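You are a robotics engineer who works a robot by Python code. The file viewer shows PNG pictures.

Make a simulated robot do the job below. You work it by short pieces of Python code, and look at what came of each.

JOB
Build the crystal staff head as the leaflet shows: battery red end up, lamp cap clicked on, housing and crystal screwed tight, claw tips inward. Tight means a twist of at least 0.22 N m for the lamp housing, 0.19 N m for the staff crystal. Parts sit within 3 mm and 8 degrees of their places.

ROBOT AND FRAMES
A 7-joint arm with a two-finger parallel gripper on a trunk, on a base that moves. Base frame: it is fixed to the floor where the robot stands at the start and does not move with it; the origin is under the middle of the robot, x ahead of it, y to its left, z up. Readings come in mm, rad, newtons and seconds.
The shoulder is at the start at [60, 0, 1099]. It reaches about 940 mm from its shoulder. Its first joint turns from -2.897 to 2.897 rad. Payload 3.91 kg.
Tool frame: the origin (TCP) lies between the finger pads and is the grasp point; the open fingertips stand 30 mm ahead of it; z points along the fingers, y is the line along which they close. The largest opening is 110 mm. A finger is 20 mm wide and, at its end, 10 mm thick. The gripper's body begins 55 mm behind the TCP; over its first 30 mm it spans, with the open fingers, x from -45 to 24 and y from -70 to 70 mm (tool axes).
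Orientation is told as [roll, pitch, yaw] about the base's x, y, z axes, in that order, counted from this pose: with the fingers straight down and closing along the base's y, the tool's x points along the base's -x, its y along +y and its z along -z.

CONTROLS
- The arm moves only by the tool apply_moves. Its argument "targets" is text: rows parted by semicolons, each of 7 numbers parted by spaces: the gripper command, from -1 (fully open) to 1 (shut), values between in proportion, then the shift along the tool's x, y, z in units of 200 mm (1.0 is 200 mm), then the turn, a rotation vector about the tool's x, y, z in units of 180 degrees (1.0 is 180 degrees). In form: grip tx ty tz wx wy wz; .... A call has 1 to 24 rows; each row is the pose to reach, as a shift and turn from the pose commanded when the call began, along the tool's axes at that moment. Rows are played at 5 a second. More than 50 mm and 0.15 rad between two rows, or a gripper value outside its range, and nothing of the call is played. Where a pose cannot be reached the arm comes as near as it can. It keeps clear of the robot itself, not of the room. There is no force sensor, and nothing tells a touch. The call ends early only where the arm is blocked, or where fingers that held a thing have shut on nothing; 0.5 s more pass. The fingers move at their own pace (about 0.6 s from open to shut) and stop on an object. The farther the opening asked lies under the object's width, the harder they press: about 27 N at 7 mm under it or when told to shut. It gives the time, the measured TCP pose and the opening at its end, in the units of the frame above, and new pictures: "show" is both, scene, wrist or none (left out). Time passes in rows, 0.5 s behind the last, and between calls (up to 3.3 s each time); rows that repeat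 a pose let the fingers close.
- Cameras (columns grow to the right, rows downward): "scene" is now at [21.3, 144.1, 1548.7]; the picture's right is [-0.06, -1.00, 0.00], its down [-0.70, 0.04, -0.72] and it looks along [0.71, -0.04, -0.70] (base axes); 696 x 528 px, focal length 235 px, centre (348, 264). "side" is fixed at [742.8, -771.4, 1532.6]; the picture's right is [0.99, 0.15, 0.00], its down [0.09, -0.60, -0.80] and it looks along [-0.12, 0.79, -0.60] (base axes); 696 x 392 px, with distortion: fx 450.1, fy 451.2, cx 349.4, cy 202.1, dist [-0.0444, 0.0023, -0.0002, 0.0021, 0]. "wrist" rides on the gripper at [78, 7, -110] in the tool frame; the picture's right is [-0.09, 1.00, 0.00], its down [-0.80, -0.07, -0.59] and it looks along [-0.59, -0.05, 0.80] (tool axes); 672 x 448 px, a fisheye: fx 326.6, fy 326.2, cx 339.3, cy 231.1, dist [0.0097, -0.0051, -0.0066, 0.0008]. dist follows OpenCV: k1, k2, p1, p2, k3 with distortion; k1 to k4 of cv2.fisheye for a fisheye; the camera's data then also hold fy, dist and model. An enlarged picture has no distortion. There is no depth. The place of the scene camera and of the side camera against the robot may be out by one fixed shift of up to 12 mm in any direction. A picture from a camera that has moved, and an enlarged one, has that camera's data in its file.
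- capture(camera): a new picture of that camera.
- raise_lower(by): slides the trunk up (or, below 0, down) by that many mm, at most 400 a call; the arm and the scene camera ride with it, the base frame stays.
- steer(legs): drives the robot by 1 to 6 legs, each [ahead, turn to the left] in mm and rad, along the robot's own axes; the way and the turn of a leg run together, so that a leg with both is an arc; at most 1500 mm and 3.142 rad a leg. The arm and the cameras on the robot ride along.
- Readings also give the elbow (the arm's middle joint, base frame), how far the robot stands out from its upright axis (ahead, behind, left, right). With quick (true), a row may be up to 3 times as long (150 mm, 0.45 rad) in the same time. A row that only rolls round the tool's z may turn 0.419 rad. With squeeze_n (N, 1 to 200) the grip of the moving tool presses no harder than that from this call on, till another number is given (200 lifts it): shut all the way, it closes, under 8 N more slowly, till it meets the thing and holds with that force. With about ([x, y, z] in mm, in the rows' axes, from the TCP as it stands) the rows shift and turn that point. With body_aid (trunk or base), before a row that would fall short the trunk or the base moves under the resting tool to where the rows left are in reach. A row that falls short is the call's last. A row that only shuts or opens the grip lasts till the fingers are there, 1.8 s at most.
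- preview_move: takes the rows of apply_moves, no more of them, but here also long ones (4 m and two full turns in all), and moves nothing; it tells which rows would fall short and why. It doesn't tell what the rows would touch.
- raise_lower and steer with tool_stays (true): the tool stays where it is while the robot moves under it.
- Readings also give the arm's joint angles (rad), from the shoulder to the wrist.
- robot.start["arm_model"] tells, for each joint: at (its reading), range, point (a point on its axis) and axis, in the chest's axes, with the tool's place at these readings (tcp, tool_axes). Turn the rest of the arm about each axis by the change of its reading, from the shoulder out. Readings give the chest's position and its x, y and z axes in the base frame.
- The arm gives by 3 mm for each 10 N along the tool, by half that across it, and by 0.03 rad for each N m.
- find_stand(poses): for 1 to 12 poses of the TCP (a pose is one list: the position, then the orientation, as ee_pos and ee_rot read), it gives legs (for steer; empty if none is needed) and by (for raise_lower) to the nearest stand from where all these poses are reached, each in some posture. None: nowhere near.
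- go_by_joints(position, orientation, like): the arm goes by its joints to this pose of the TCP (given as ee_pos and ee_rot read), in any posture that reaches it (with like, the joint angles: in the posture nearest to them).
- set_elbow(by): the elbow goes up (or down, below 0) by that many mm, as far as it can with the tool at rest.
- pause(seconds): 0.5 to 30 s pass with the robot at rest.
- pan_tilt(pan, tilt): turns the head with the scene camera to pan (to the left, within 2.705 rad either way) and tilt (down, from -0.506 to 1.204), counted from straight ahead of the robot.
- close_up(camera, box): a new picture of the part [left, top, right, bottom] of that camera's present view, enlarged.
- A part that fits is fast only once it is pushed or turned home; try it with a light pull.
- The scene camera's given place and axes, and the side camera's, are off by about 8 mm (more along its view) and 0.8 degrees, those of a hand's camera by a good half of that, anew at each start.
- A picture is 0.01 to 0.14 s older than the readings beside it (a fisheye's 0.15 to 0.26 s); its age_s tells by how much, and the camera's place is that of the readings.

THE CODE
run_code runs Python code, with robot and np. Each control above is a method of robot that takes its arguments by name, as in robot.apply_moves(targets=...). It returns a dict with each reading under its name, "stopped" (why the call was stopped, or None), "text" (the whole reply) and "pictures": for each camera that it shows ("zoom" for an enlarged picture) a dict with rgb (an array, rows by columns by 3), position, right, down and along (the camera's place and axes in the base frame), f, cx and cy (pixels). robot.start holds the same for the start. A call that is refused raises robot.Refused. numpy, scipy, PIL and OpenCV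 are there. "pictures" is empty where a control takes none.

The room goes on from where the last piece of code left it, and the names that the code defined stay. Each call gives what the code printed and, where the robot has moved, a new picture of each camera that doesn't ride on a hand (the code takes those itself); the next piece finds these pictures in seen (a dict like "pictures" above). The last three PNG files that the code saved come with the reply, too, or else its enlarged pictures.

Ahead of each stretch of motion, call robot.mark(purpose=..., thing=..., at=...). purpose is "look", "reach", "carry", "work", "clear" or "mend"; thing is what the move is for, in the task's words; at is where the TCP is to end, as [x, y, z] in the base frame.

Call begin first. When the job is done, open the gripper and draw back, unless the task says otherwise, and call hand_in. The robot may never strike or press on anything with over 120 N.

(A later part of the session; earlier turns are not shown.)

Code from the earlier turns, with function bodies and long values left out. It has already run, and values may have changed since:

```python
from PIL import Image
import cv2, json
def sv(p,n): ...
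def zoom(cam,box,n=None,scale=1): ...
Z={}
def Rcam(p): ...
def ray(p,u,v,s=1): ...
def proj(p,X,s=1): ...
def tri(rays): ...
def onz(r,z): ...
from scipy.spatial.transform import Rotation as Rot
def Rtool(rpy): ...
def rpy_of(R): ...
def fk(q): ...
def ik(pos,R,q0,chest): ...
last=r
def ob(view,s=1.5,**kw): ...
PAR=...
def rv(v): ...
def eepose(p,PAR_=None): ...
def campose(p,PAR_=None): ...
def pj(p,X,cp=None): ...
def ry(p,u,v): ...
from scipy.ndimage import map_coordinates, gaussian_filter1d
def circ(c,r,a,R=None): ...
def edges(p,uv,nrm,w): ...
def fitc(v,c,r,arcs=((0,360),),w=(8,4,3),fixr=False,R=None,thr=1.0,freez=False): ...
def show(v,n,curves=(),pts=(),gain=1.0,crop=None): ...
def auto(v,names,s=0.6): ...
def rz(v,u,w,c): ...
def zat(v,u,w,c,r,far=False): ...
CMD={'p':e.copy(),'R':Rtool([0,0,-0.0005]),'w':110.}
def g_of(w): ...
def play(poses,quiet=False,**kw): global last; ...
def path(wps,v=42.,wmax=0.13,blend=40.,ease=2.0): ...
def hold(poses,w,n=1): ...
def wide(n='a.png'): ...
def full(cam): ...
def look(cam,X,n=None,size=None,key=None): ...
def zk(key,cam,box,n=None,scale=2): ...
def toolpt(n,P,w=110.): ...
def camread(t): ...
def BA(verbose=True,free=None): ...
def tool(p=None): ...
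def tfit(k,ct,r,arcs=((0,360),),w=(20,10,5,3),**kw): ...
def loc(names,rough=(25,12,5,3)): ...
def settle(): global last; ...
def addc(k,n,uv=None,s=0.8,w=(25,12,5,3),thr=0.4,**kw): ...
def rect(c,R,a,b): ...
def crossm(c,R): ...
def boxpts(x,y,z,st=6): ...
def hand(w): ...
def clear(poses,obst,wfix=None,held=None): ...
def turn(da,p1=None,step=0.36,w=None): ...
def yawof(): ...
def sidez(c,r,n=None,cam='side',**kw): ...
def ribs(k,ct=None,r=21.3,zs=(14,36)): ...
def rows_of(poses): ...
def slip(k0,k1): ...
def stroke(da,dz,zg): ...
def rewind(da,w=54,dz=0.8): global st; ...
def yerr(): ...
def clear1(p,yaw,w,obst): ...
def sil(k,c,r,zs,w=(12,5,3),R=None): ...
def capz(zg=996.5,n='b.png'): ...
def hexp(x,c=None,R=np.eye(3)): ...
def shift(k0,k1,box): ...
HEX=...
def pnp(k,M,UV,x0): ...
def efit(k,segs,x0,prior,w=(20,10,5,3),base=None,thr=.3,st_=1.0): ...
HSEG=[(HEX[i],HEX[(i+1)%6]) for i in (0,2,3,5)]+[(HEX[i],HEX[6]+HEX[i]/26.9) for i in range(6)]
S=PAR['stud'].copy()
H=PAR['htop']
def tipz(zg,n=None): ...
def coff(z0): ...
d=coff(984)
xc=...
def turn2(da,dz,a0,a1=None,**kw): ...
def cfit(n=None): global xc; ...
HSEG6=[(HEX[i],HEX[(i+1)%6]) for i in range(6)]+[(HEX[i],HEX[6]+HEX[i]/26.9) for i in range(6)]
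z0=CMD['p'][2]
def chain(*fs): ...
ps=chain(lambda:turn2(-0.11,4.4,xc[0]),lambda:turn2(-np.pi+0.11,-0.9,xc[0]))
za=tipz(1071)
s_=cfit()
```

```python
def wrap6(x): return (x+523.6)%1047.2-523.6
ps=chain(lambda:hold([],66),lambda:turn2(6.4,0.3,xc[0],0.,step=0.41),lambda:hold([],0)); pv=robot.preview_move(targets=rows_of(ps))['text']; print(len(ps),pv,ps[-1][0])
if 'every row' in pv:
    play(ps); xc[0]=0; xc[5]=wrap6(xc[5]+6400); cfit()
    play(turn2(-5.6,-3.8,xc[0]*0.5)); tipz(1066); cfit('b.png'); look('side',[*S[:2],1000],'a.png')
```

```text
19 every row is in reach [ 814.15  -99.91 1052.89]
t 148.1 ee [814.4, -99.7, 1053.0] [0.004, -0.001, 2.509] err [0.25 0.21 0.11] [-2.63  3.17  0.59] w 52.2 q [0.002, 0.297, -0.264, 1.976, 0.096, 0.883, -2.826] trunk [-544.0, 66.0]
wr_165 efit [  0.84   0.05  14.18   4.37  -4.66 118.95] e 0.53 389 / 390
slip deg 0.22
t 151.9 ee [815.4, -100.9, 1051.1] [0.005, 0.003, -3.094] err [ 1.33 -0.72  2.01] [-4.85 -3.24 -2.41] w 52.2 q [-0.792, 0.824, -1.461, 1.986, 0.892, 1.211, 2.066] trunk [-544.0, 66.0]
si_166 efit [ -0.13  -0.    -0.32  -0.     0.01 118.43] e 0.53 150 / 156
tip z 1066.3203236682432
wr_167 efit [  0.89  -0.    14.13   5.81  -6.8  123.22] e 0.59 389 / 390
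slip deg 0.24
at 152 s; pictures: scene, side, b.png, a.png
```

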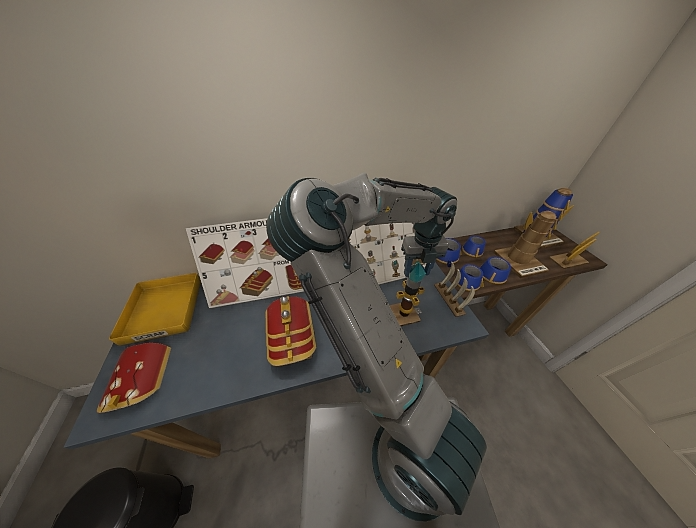

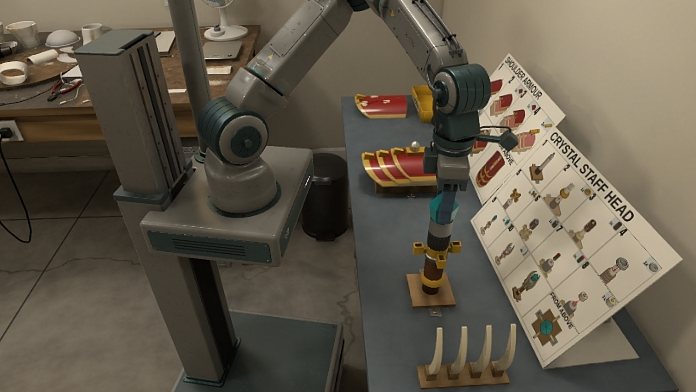

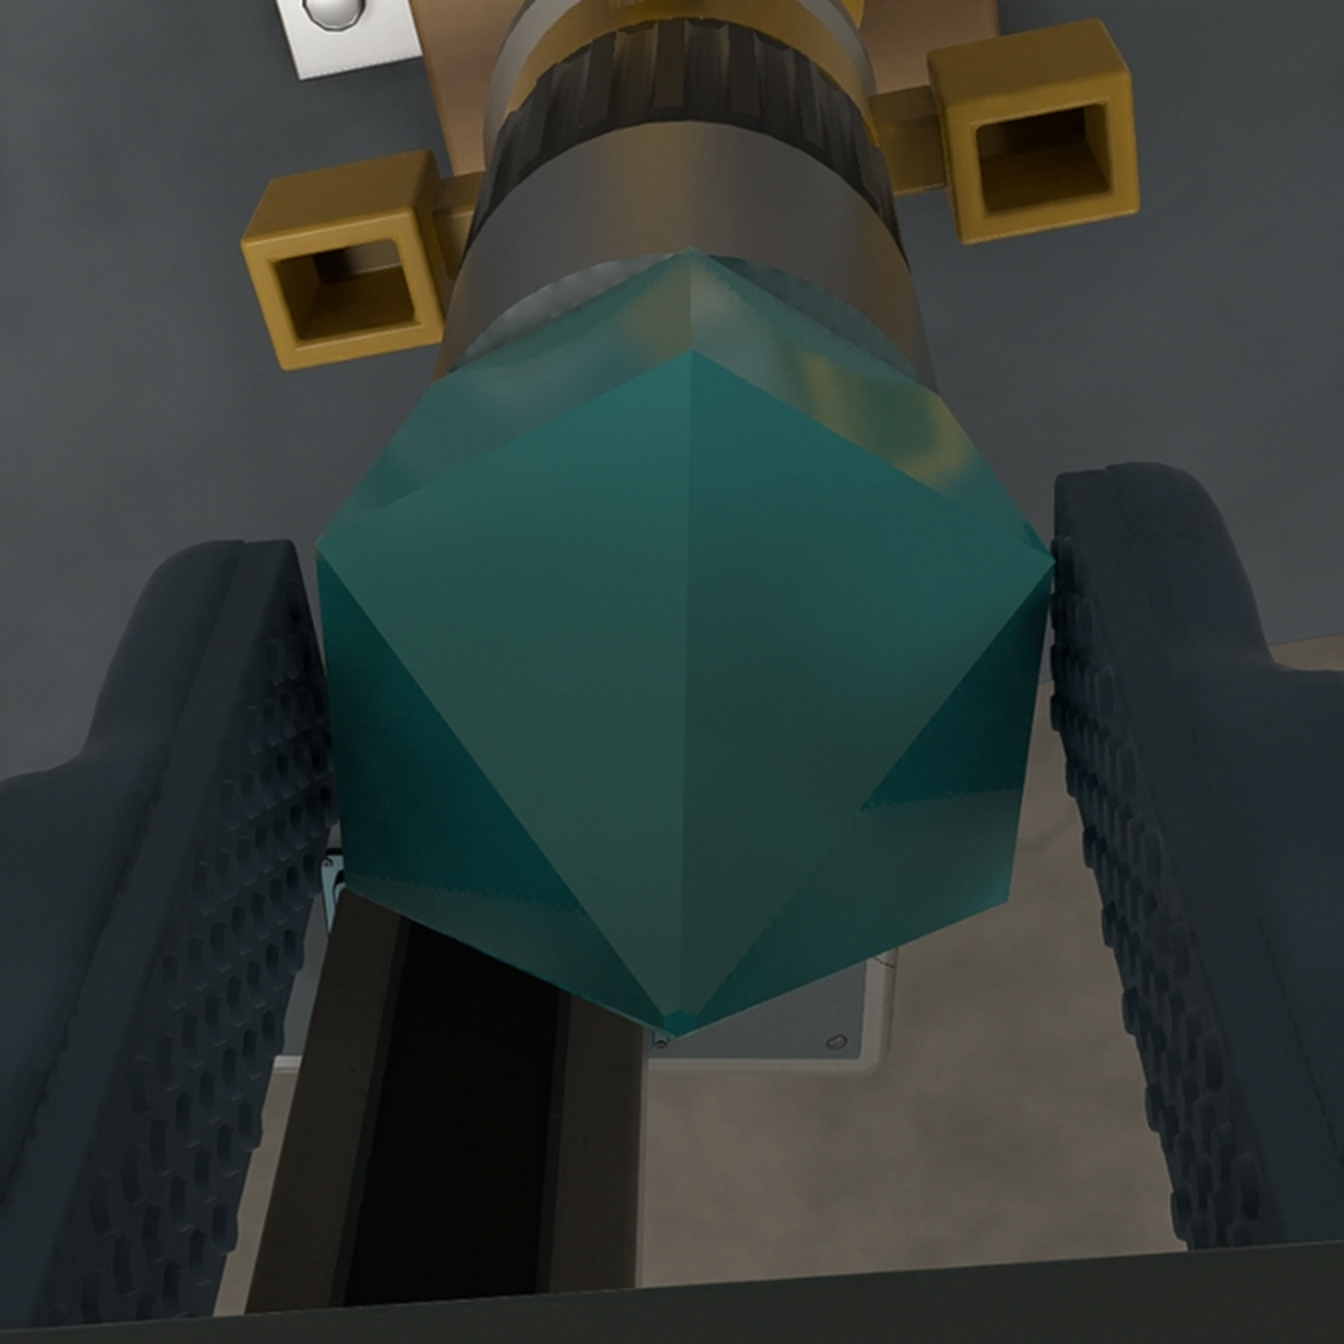

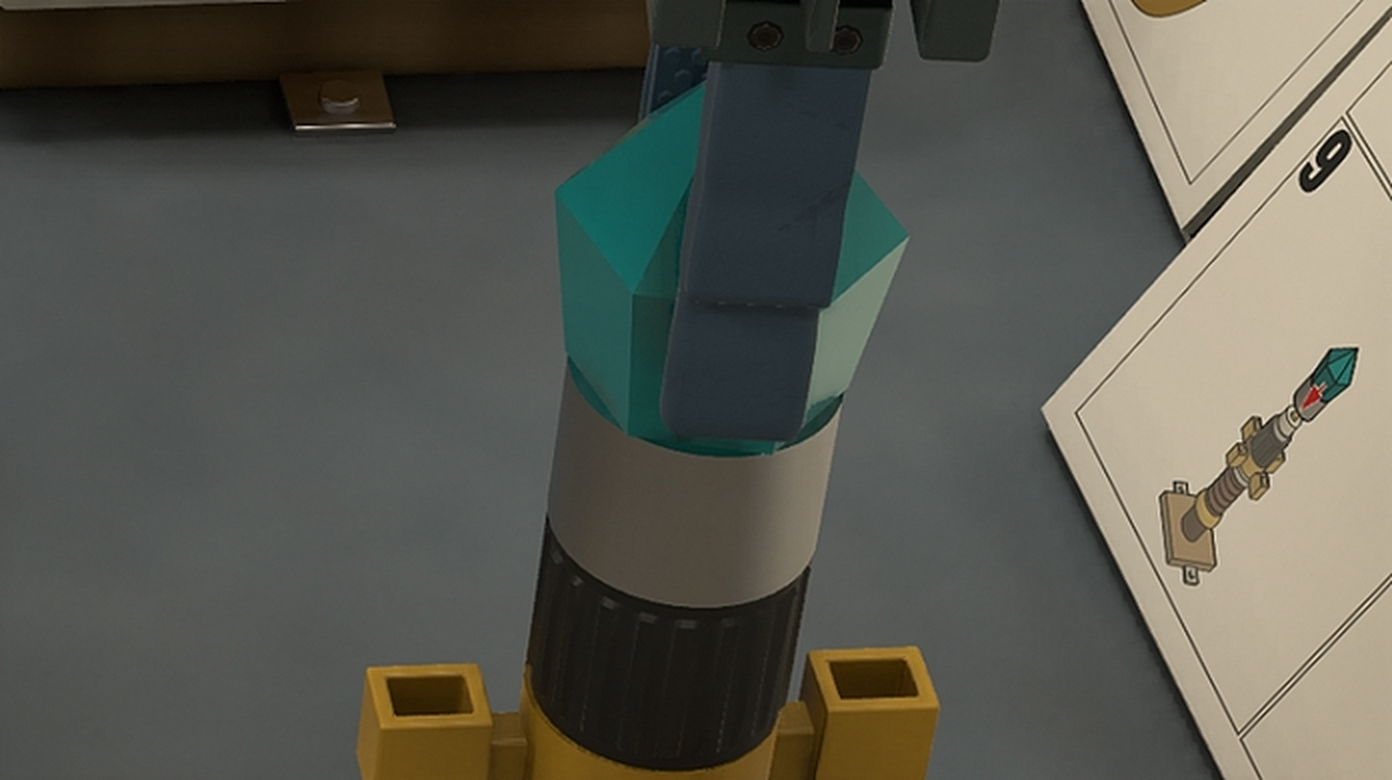

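```python
def cfit(n=None):
    global xc
    kw=look('wrist',tool()[0]-[0,0,20],n,size=190); x0=xc.copy(); p=Z[kw]; e,Re=eepose(p); im=cv2.GaussianBlur(p['rgb'].astype(float),(0,0),1.2)
    G=np.sqrt((cv2.Sobel(im,-1,1,0)**2+cv2.Sobel(im,-1,0,1)**2).sum(2)); P=np.array([a+(b-a)*t for a,b in HSEG6 for t in np.linspace(.1,.9,20)]); best=[]
    for d in np.arange(-600,100,10.):
        uv=(pj(p,e+(P@rv([0,0,(xc[5]+d)/1000]).T+xc[:3])@Re.T)+.5)/2-.5; best.append((np.sqrt(map_coordinates(G,[uv[:,1],uv[:,0]],order=1)).mean(),d))
    xc=efit(kw,HSEG6,np.r_[xc[:3],0,0,xc[5]+max(best)[1]],np.array([3,1,3,5,5,50]),w=(15,8,4,3)); s=np.degrees((xc[5]-x0[5])/1000); print('slip deg %.2f'%s); return s
for da in (-0.62,-0.33):
    ps=turn2(da,0.2,xc[0]*0.5,step=0.25); pv=robot.preview_move(targets=rows_of(ps))['text']
    if 'every row' not in pv: print(pv); break
    play(ps); s_=cfit('b.png')
    if abs(s_)>1 or yerr()>6: break
```

```text
t 153.0 ee [815.6, -100.6, 1050.8] [0.003, 0.0, 2.577] err [ 1.46 -0.69  1.51] [-2.53  1.61  5.41] w 52.2 q [-0.798, 0.932, -1.543, 1.981, 0.977, 1.307, 2.611] trunk [-544.0, 66.0]
wr_169 efit [  0.84   0.04  14.25   3.28  -5.13 121.69] e 0.66 385 / 390
slip deg -0.09
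t 154.0 ee [815.8, -100.5, 1050.7] [0.004, -0.003, 2.272] err [ 1.57 -0.69  1.21] [-0.21  5.   30.41] w 52.2 q [-0.798, 0.99, -1.587, 1.977, 1.021, 1.365, 2.885] trunk [-544.0, 66.0]
wr_170 efit [  0.83   0.05  14.25   3.3   -4.3  121.17] e 0.59 386 / 390
slip deg -0.03
at 154 s; pictures: scene, side, b.png
```

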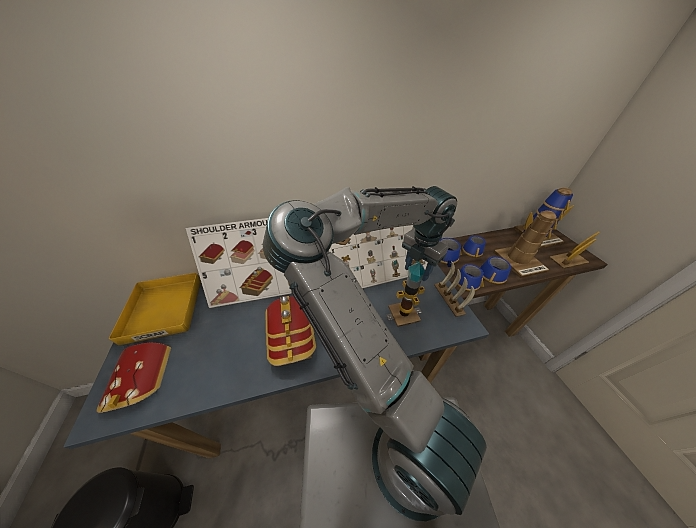

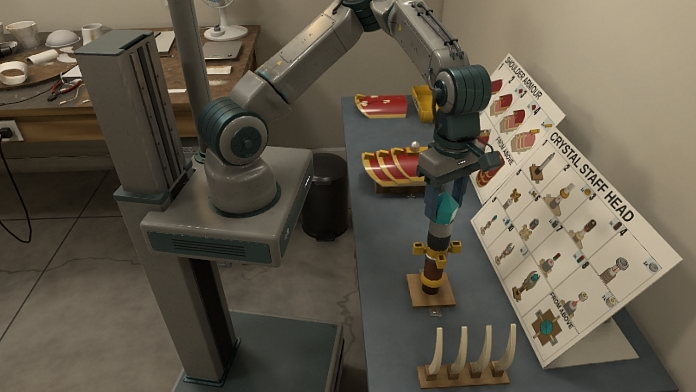

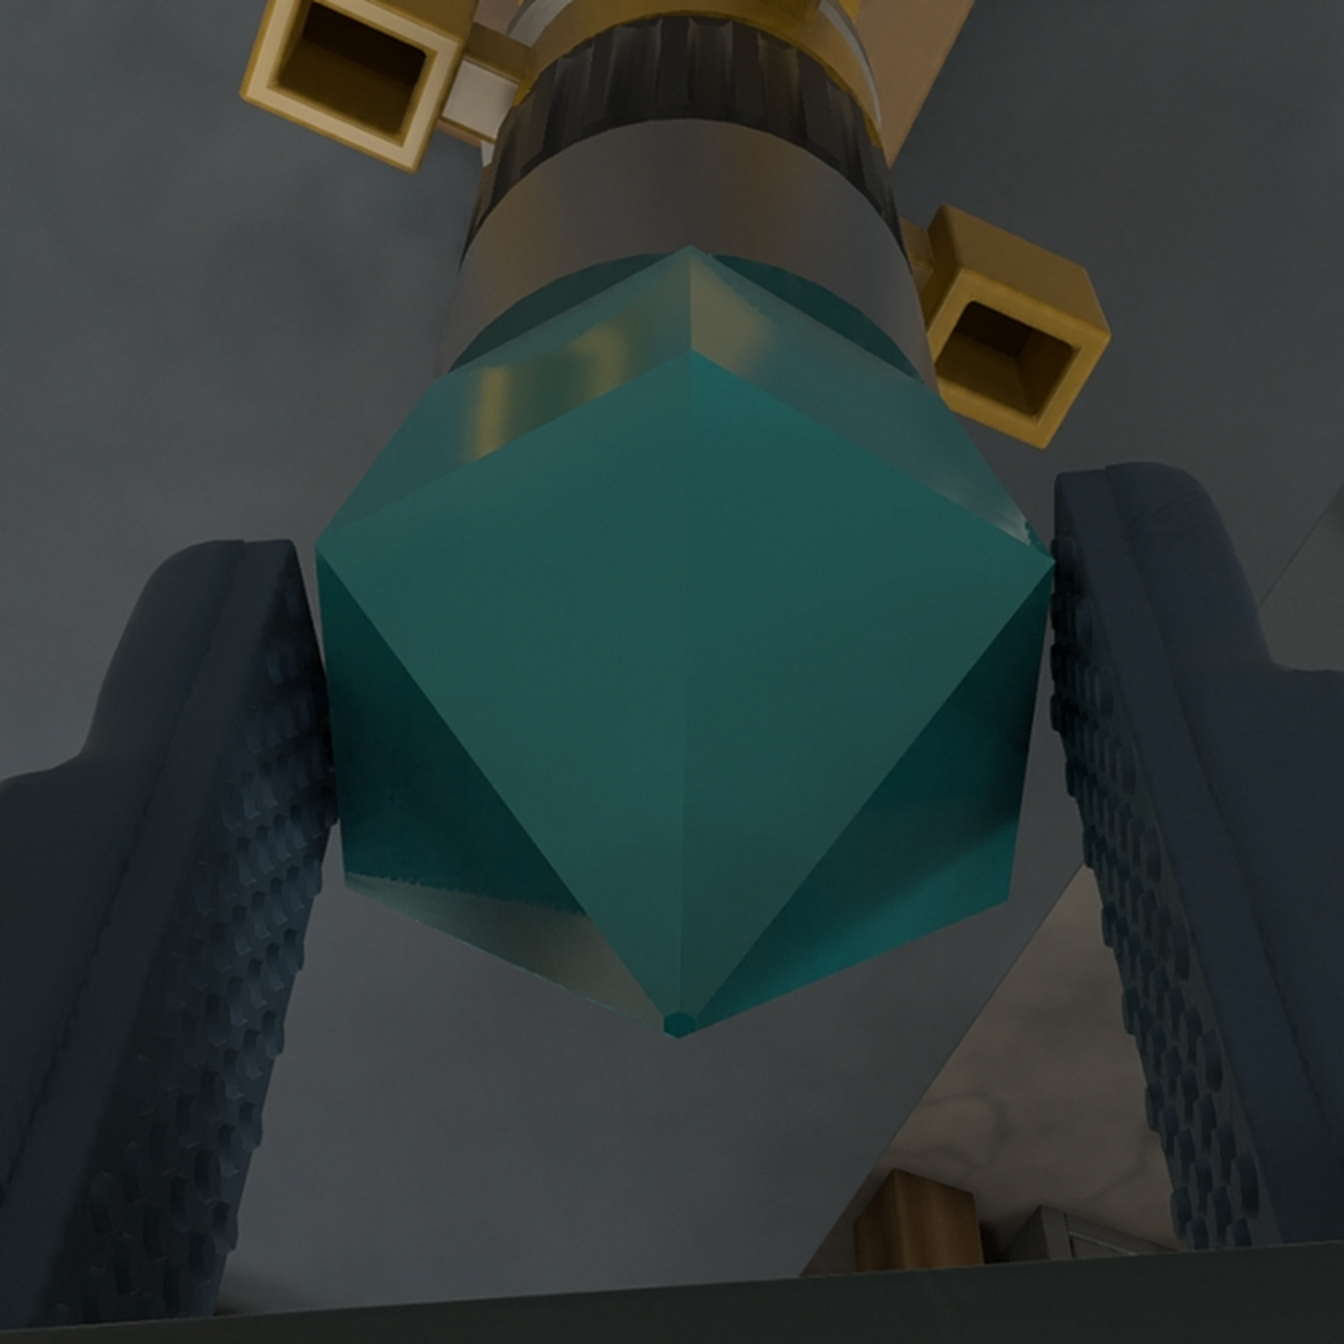

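```python
settle(); print(yerr(), last['joint angles']); cfit(); tipz(1065.7,'a.png')
```

```text
settled 154.5 [815.8, -100.5, 1050.7] [0.004, -0.003, 2.27] 52.2 err [ 1.57 -0.69  1.21]
28.41328722673064 [-0.796, 0.99, -1.587, 1.977, 1.021, 1.365, 2.887]
wr_171 efit [  0.83   0.05  14.26   3.08  -4.27 120.61] e 0.65 386 / 390
slip deg -0.03
si_172 efit [ -0.1    0.14  -0.16   0.01   0.02 122.52] e 0.32 156 / 156
tip z 1065.863006765102
at 154 s; pictures: scene, side, a.png
```

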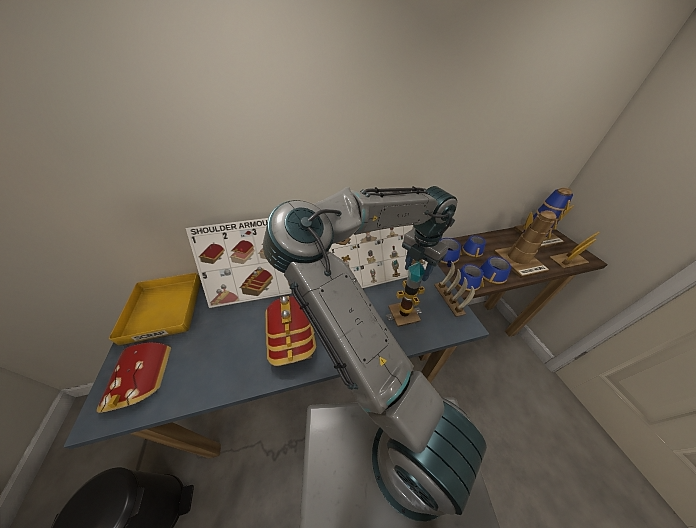

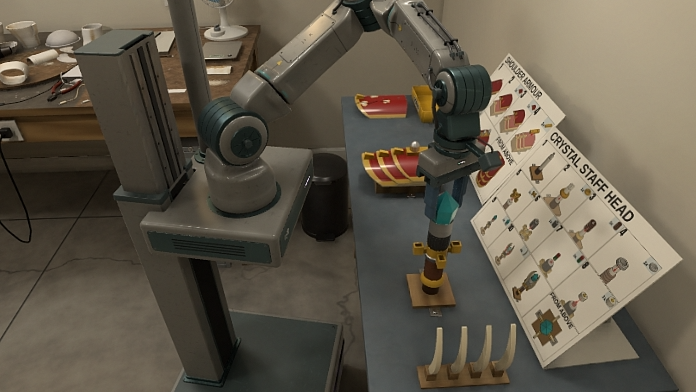

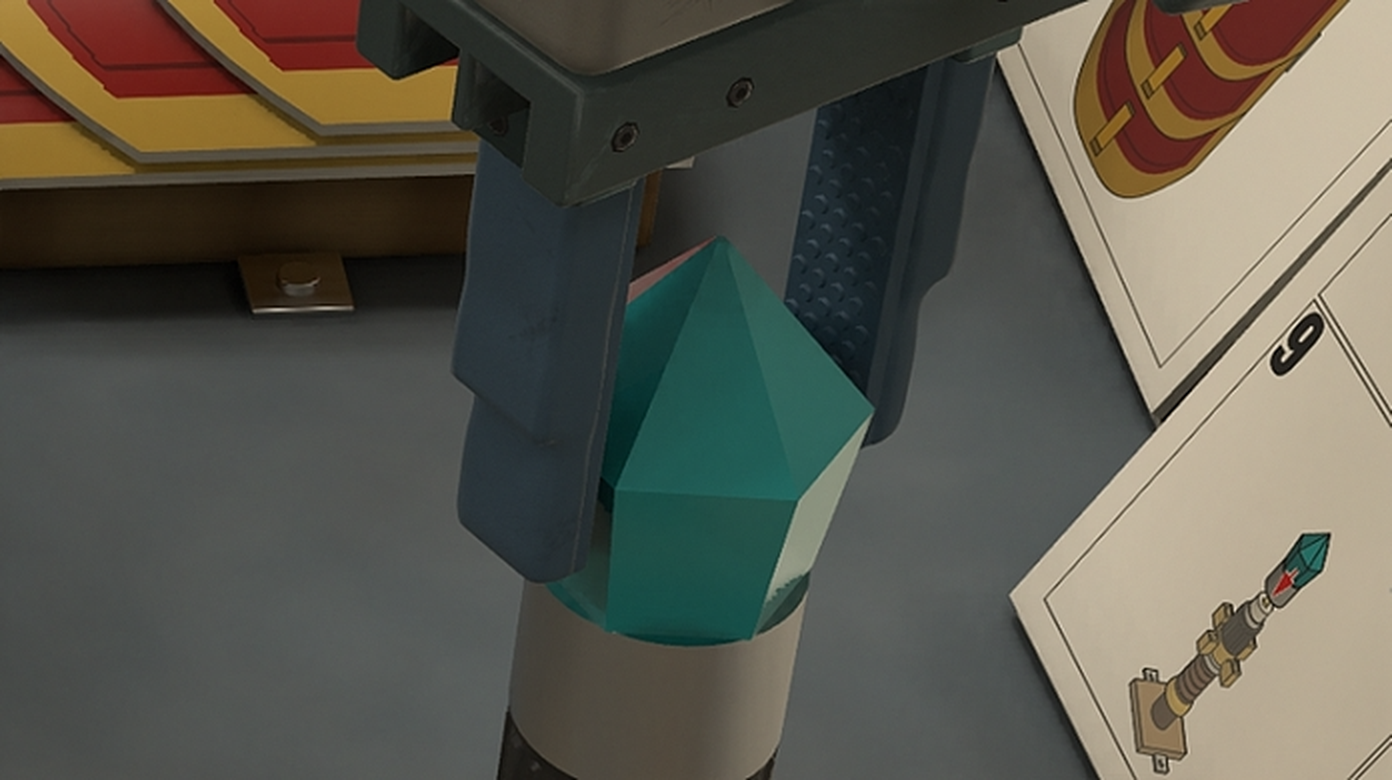

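```python
a_act=3.2-0.028
ps=chain(lambda:hold([],66),lambda:turn2(3.2,1.2,xc[0]*0.5,0.,step=0.41),lambda:hold([],0)); play(ps); xc[0]=0; xc[5]=wrap6(xc[5]+a_act*1000); cfit(); print(yerr())
tot=0
for da in (-0.25,-0.2,-0.2,-0.2):
    play(turn2(da,-0.3,0.,step=0.14)); print('yerr',yerr()); s_=cfit(); tot+=s_
    if abs(s_)>4: break
```

```text
t 158.0 ee [815.5, -99.2, 1052.0] [0.001, -0.004, -0.843] err [1.01 0.93 1.31] [-2.32 -3.41 -1.41] w 52.1 q [-0.557, 0.44, -0.969, 1.981, 0.447, 0.946, 0.202] trunk [-544.0, 66.0]
wr_173 efit [ -0.22   0.05  16.     0.51  -5.32 152.13] e 0.52 390 / 390
slip deg 0.06
-1.4053444164664615
t 159.0 ee [815.6, -98.9, 1051.8] [0.0, -0.004, -1.066] err [1.11 1.23 1.41] [-3.53 -1.89 25.59] w 52.7 q [-0.588, 0.464, -1.016, 1.979, 0.482, 0.958, 0.4] trunk [-544.0, 66.0]
yerr 25.592619465500622
wr_174 efit [-0.7   0.01 15.81  2.35 -4.8   9.08] e 0.58 385 / 390
slip deg -8.20
at 159 s; pictures: scene, side, 388_zoom.png, 390_zoom.png
```

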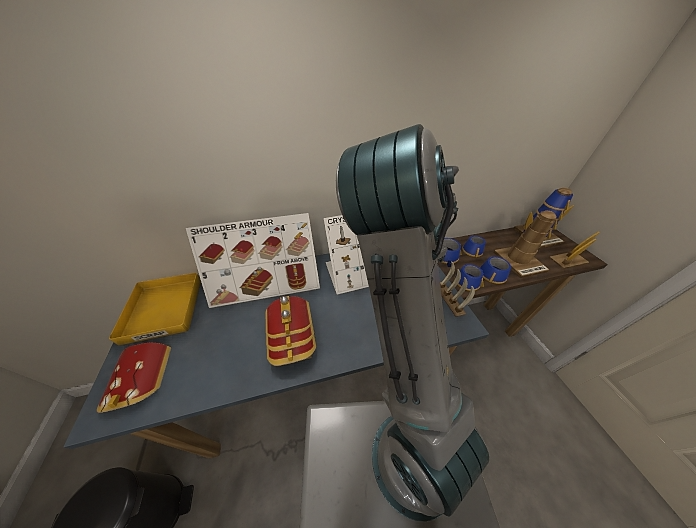

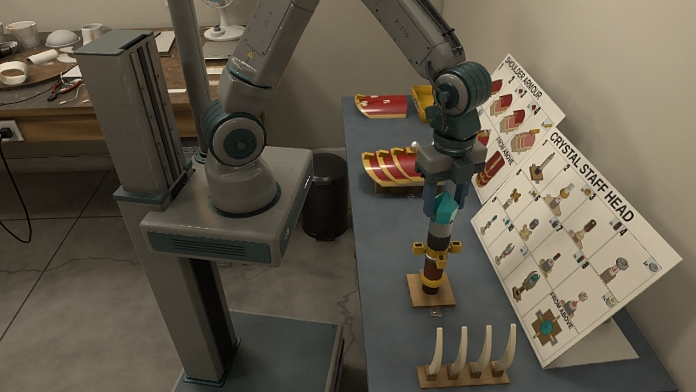

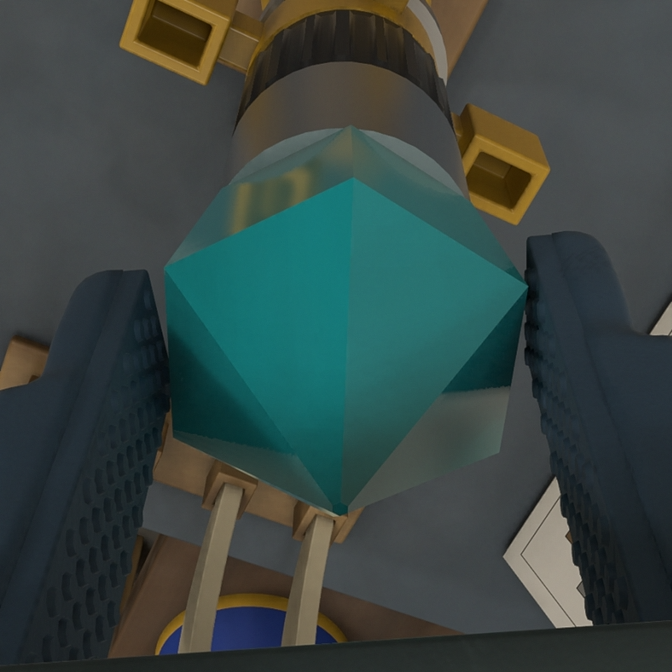

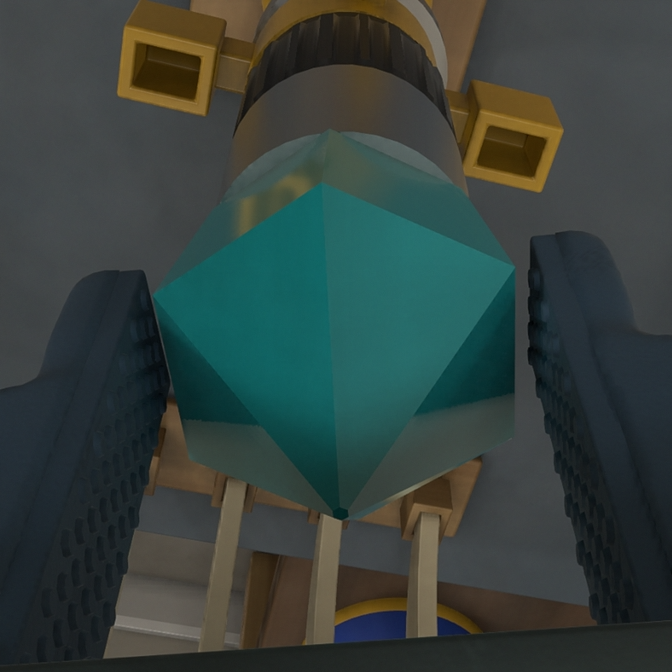

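```python
YAW=np.radians(11.4); U=np.array([np.cos(YAW),np.sin(YAW),0]); Vv=np.array([-np.sin(YAW),np.cos(YAW),0]); RT=np.array([U,Vv,[0,0,1]]).T
T=lambda X: RT.T@(np.asarray(X)-[*S[:2],0])
for a,b in [(((191,448),(215,568)),((325,378),(218,413))),(((453,435),(481,557)),((398,563),(293,594))),(((712,422),(747,543)),((460,728),(361,752))),(((972,409),(1012,530)),((519,878),(424,903)))]:
    print([ (T(tri([ry('sd4',*p),ry('w1c',*q)])[0]),tri([ry('sd4',*p),ry('w1c',*q)])[1][0]) for p,q in zip(a,b)])
print([T(onz(ry('sd4',*p),821.5)) for p in [(326,563),(591,551),(857,538),(1120,523)]])
print([T(PAR['t%d'%i]) for i in range(1,5)]); print([T(PAR[n]) for n in ['kN','kR','kP','hub']])
def rectify(k,u,vr=(-240,-190),zr=(800,950),sc=8):
    v,z=np.meshgrid(np.arange(vr[1],vr[0],-1/sc),np.arange(zr[1],zr[0],-1/sc)); X=np.stack([0*v+u,v,z],-1)@RT.T+[*S[:2],0]; uv=((pj(k,X)+.5)/2-.5).astype(np.float32)
    im=cv2.remap(Z[k]['rgb'],uv[...,0],uv[...,1],cv2.INTER_CUBIC); im[::10*sc,::4]=255; im[::4,::10*sc]=255; return im
u1=T(PAR['t1'])[0]
Image.fromarray(np.hstack([rectify(k,u1-4) for k in ['w1c','sc4','sc1']])).save('a.png')
```

```text
[(array([ -47.82, -189.67,  824.48]), 0.08), (array([ -47.69, -209.8 ,  825.45]), 0.47)]
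[(array([  -7.43, -189.54,  824.66]), 0.26), (array([  -7.66, -210.04,  825.6 ]), 0.78)]
[(array([  32.18, -189.81,  825.15]), 0.2), (array([  32.16, -209.84,  825.03]), 0.33)]
[(array([  72.27, -189.72,  824.97]), 0.1), (array([  72.29, -209.91,  825.33]), 0.51)]
[array([ -30.57, -207.79,  821.5 ]), array([   9.39, -207.99,  821.5 ]), array([  49.71, -208.03,  821.5 ]), array([  89.85, -207.72,  821.5 ])]
[array([ -39.87, -200.64,  943.97]), array([   0.08, -200.79,  943.87]), array([  40.19, -200.67,  943.78]), array([  80.13, -200.68,  943.97])]
[array([-37.64,  -0.43, 938.59]), array([ -0.59, -37.86, 937.85]), array([ 36.35,  -0.3 , 938.2 ]), array([ -0.49,  -0.28, 937.65])]
at 159 s; pictures: a.png
```

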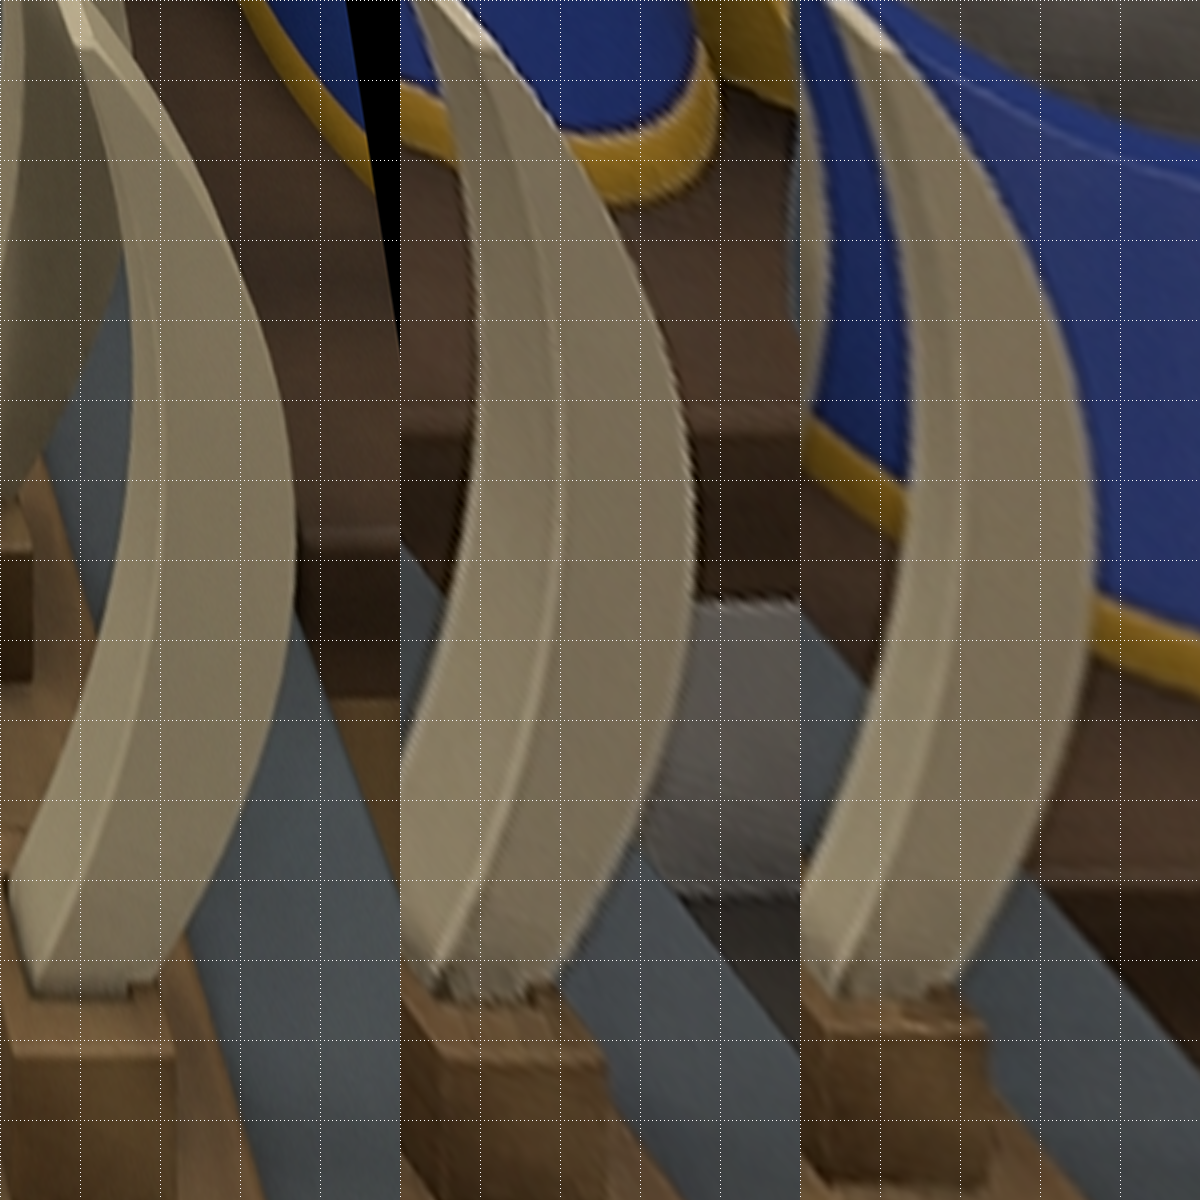

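```python
Wd=lambda t: RT@np.array(t,float)+[*S[:2],0]
CZ=np.array([827,840,850,860,870,880,890,900,910,920,930,944.])-827; CI=np.array([-5.8,-.7,3,6.5,8.8,10,10.3,10,9,6.8,4.2,-.4]); CO=np.array([9,16.3,20.8,24.2,26,27,26.6,24.9,22,18,13,1.5])
def clawpts(st=4):
    return np.array([[r,t,z] for z in np.arange(-18,118,st) for r in (np.linspace(np.interp(z,CZ,CI),np.interp(z,CZ,CO),4) if z>=0 else (-6,0,6)) for t in (-4,4)])
CP=clawpts()
def clawW(o,phi): return CP@rv([0,0,phi]).T+o
from scipy.spatial import cKDTree
PHI={'R':YAW-np.pi/2,'P':YAW,'L':YAW+np.pi/2,'N':YAW+np.pi}
SOCK={n:Wd([-0.55,-0.33,937.7])+37.2*np.array([np.cos(a),np.sin(a),0]) for n,a in PHI.items()}
CL={i:clawW(Wd([40*i-80,-200.2,827]),PHI['R']) for i in range(1,5)}
OB={'cross':(S[0],S[1],47.5,937.7),'crys':(S[0],S[1],27,1037),'tip':(S[0],S[1],14,1066)}
def clear2(poses,wfix=None,held=None):
    b=clear(poses,OB,wfix,held); seq=[(CMD['p'],CMD['R'],CMD['w'])]+poses; tr={n:cKDTree(X) for n,X in CL.items()}; c={}
    for (p0_,R0_,w0),(p1,R1,w1) in zip(seq[:-1],seq[1:]):
        for t in (.33,.66,1):
            p=p0_+(p1-p0_)*t; R=R0_@rv(Rot.from_matrix(R0_.T@R1).as_rotvec()*t); Hh=hand(wfix or w1); Hh=Hh if held is None else np.vstack([Hh,held]); X=p+Hh@R.T
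            for n in tr: c[n]=min(c.get(n,999),round(float(tr[n].query(X)[0].min()),1))
    print('  claws',c); b.update(c); return b
p0=CMD['p'].copy(); yi=YAW-np.pi/2; G=Wd([40,-210.2,925])+[-1,0,0]
robot.mark(purpose="clear",thing="staff crystal",at=list(p0))
play(hold([],68)); xc[5]-=80; zt=tipz(1065.8)
ps=path([([p0[0],p0[1],1112],-1.15,62),([G[0],G[1],1075],yi,24),([G[0],G[1],1000],yi,22),(G+[0,0,12],)],blend=[20,45,1]); b=clear2(ps); assert min(b.values())>4
robot.mark(purpose="reach",thing="first claw",at=list(G))
play(ps); settle(); wide('a.png'); print(look('wrist',Wd([40,-200,850]),'b.png',size=200), look('side',[*S[:2],1030],'c.png'))
```

```text
t 159.5 ee [815.2, -101.4, 1051.2] [0.0, -0.006, -1.092] err [ 0.71 -1.27  0.81] [-5.32 -2.77 -0.41] w 67.6 q [-0.588, 0.469, -1.019, 1.981, 0.487, 0.958, 0.417] trunk [-544.0, 66.0]
si_175 efit [  0.01  -0.03  -0.    -0.01  -0.   -34.02] e 0.22 156 / 156
tip z 1065.802174798255
12 rows; clearances {'cross': 87.8, 'crys': 5.3, 'tip': 14.0, 'leaflet': 140.1}
  claws {1: 46.0, 2: 6.0, 3: 6.0, 4: 8.0}
t 162.4 ee [894.7, -297.8, 935.2] [-0.001, -0.002, -1.371] err [-0.52  0.22 -1.8 ] [-2.16  0.58  0.83] w 23.6 q [0.024, 0.967, -0.833, 1.491, 0.782, 1.037, 0.318] trunk [-544.0, 66.0]
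settled 162.9 [894.9, -298.1, 935.6] [-0.001, -0.004, -1.371] 23.6 err [-0.32 -0.08 -1.4 ]
wr_176 si_177
at 163 s; pictures: scene, side, a.png, b.png, c.png
```

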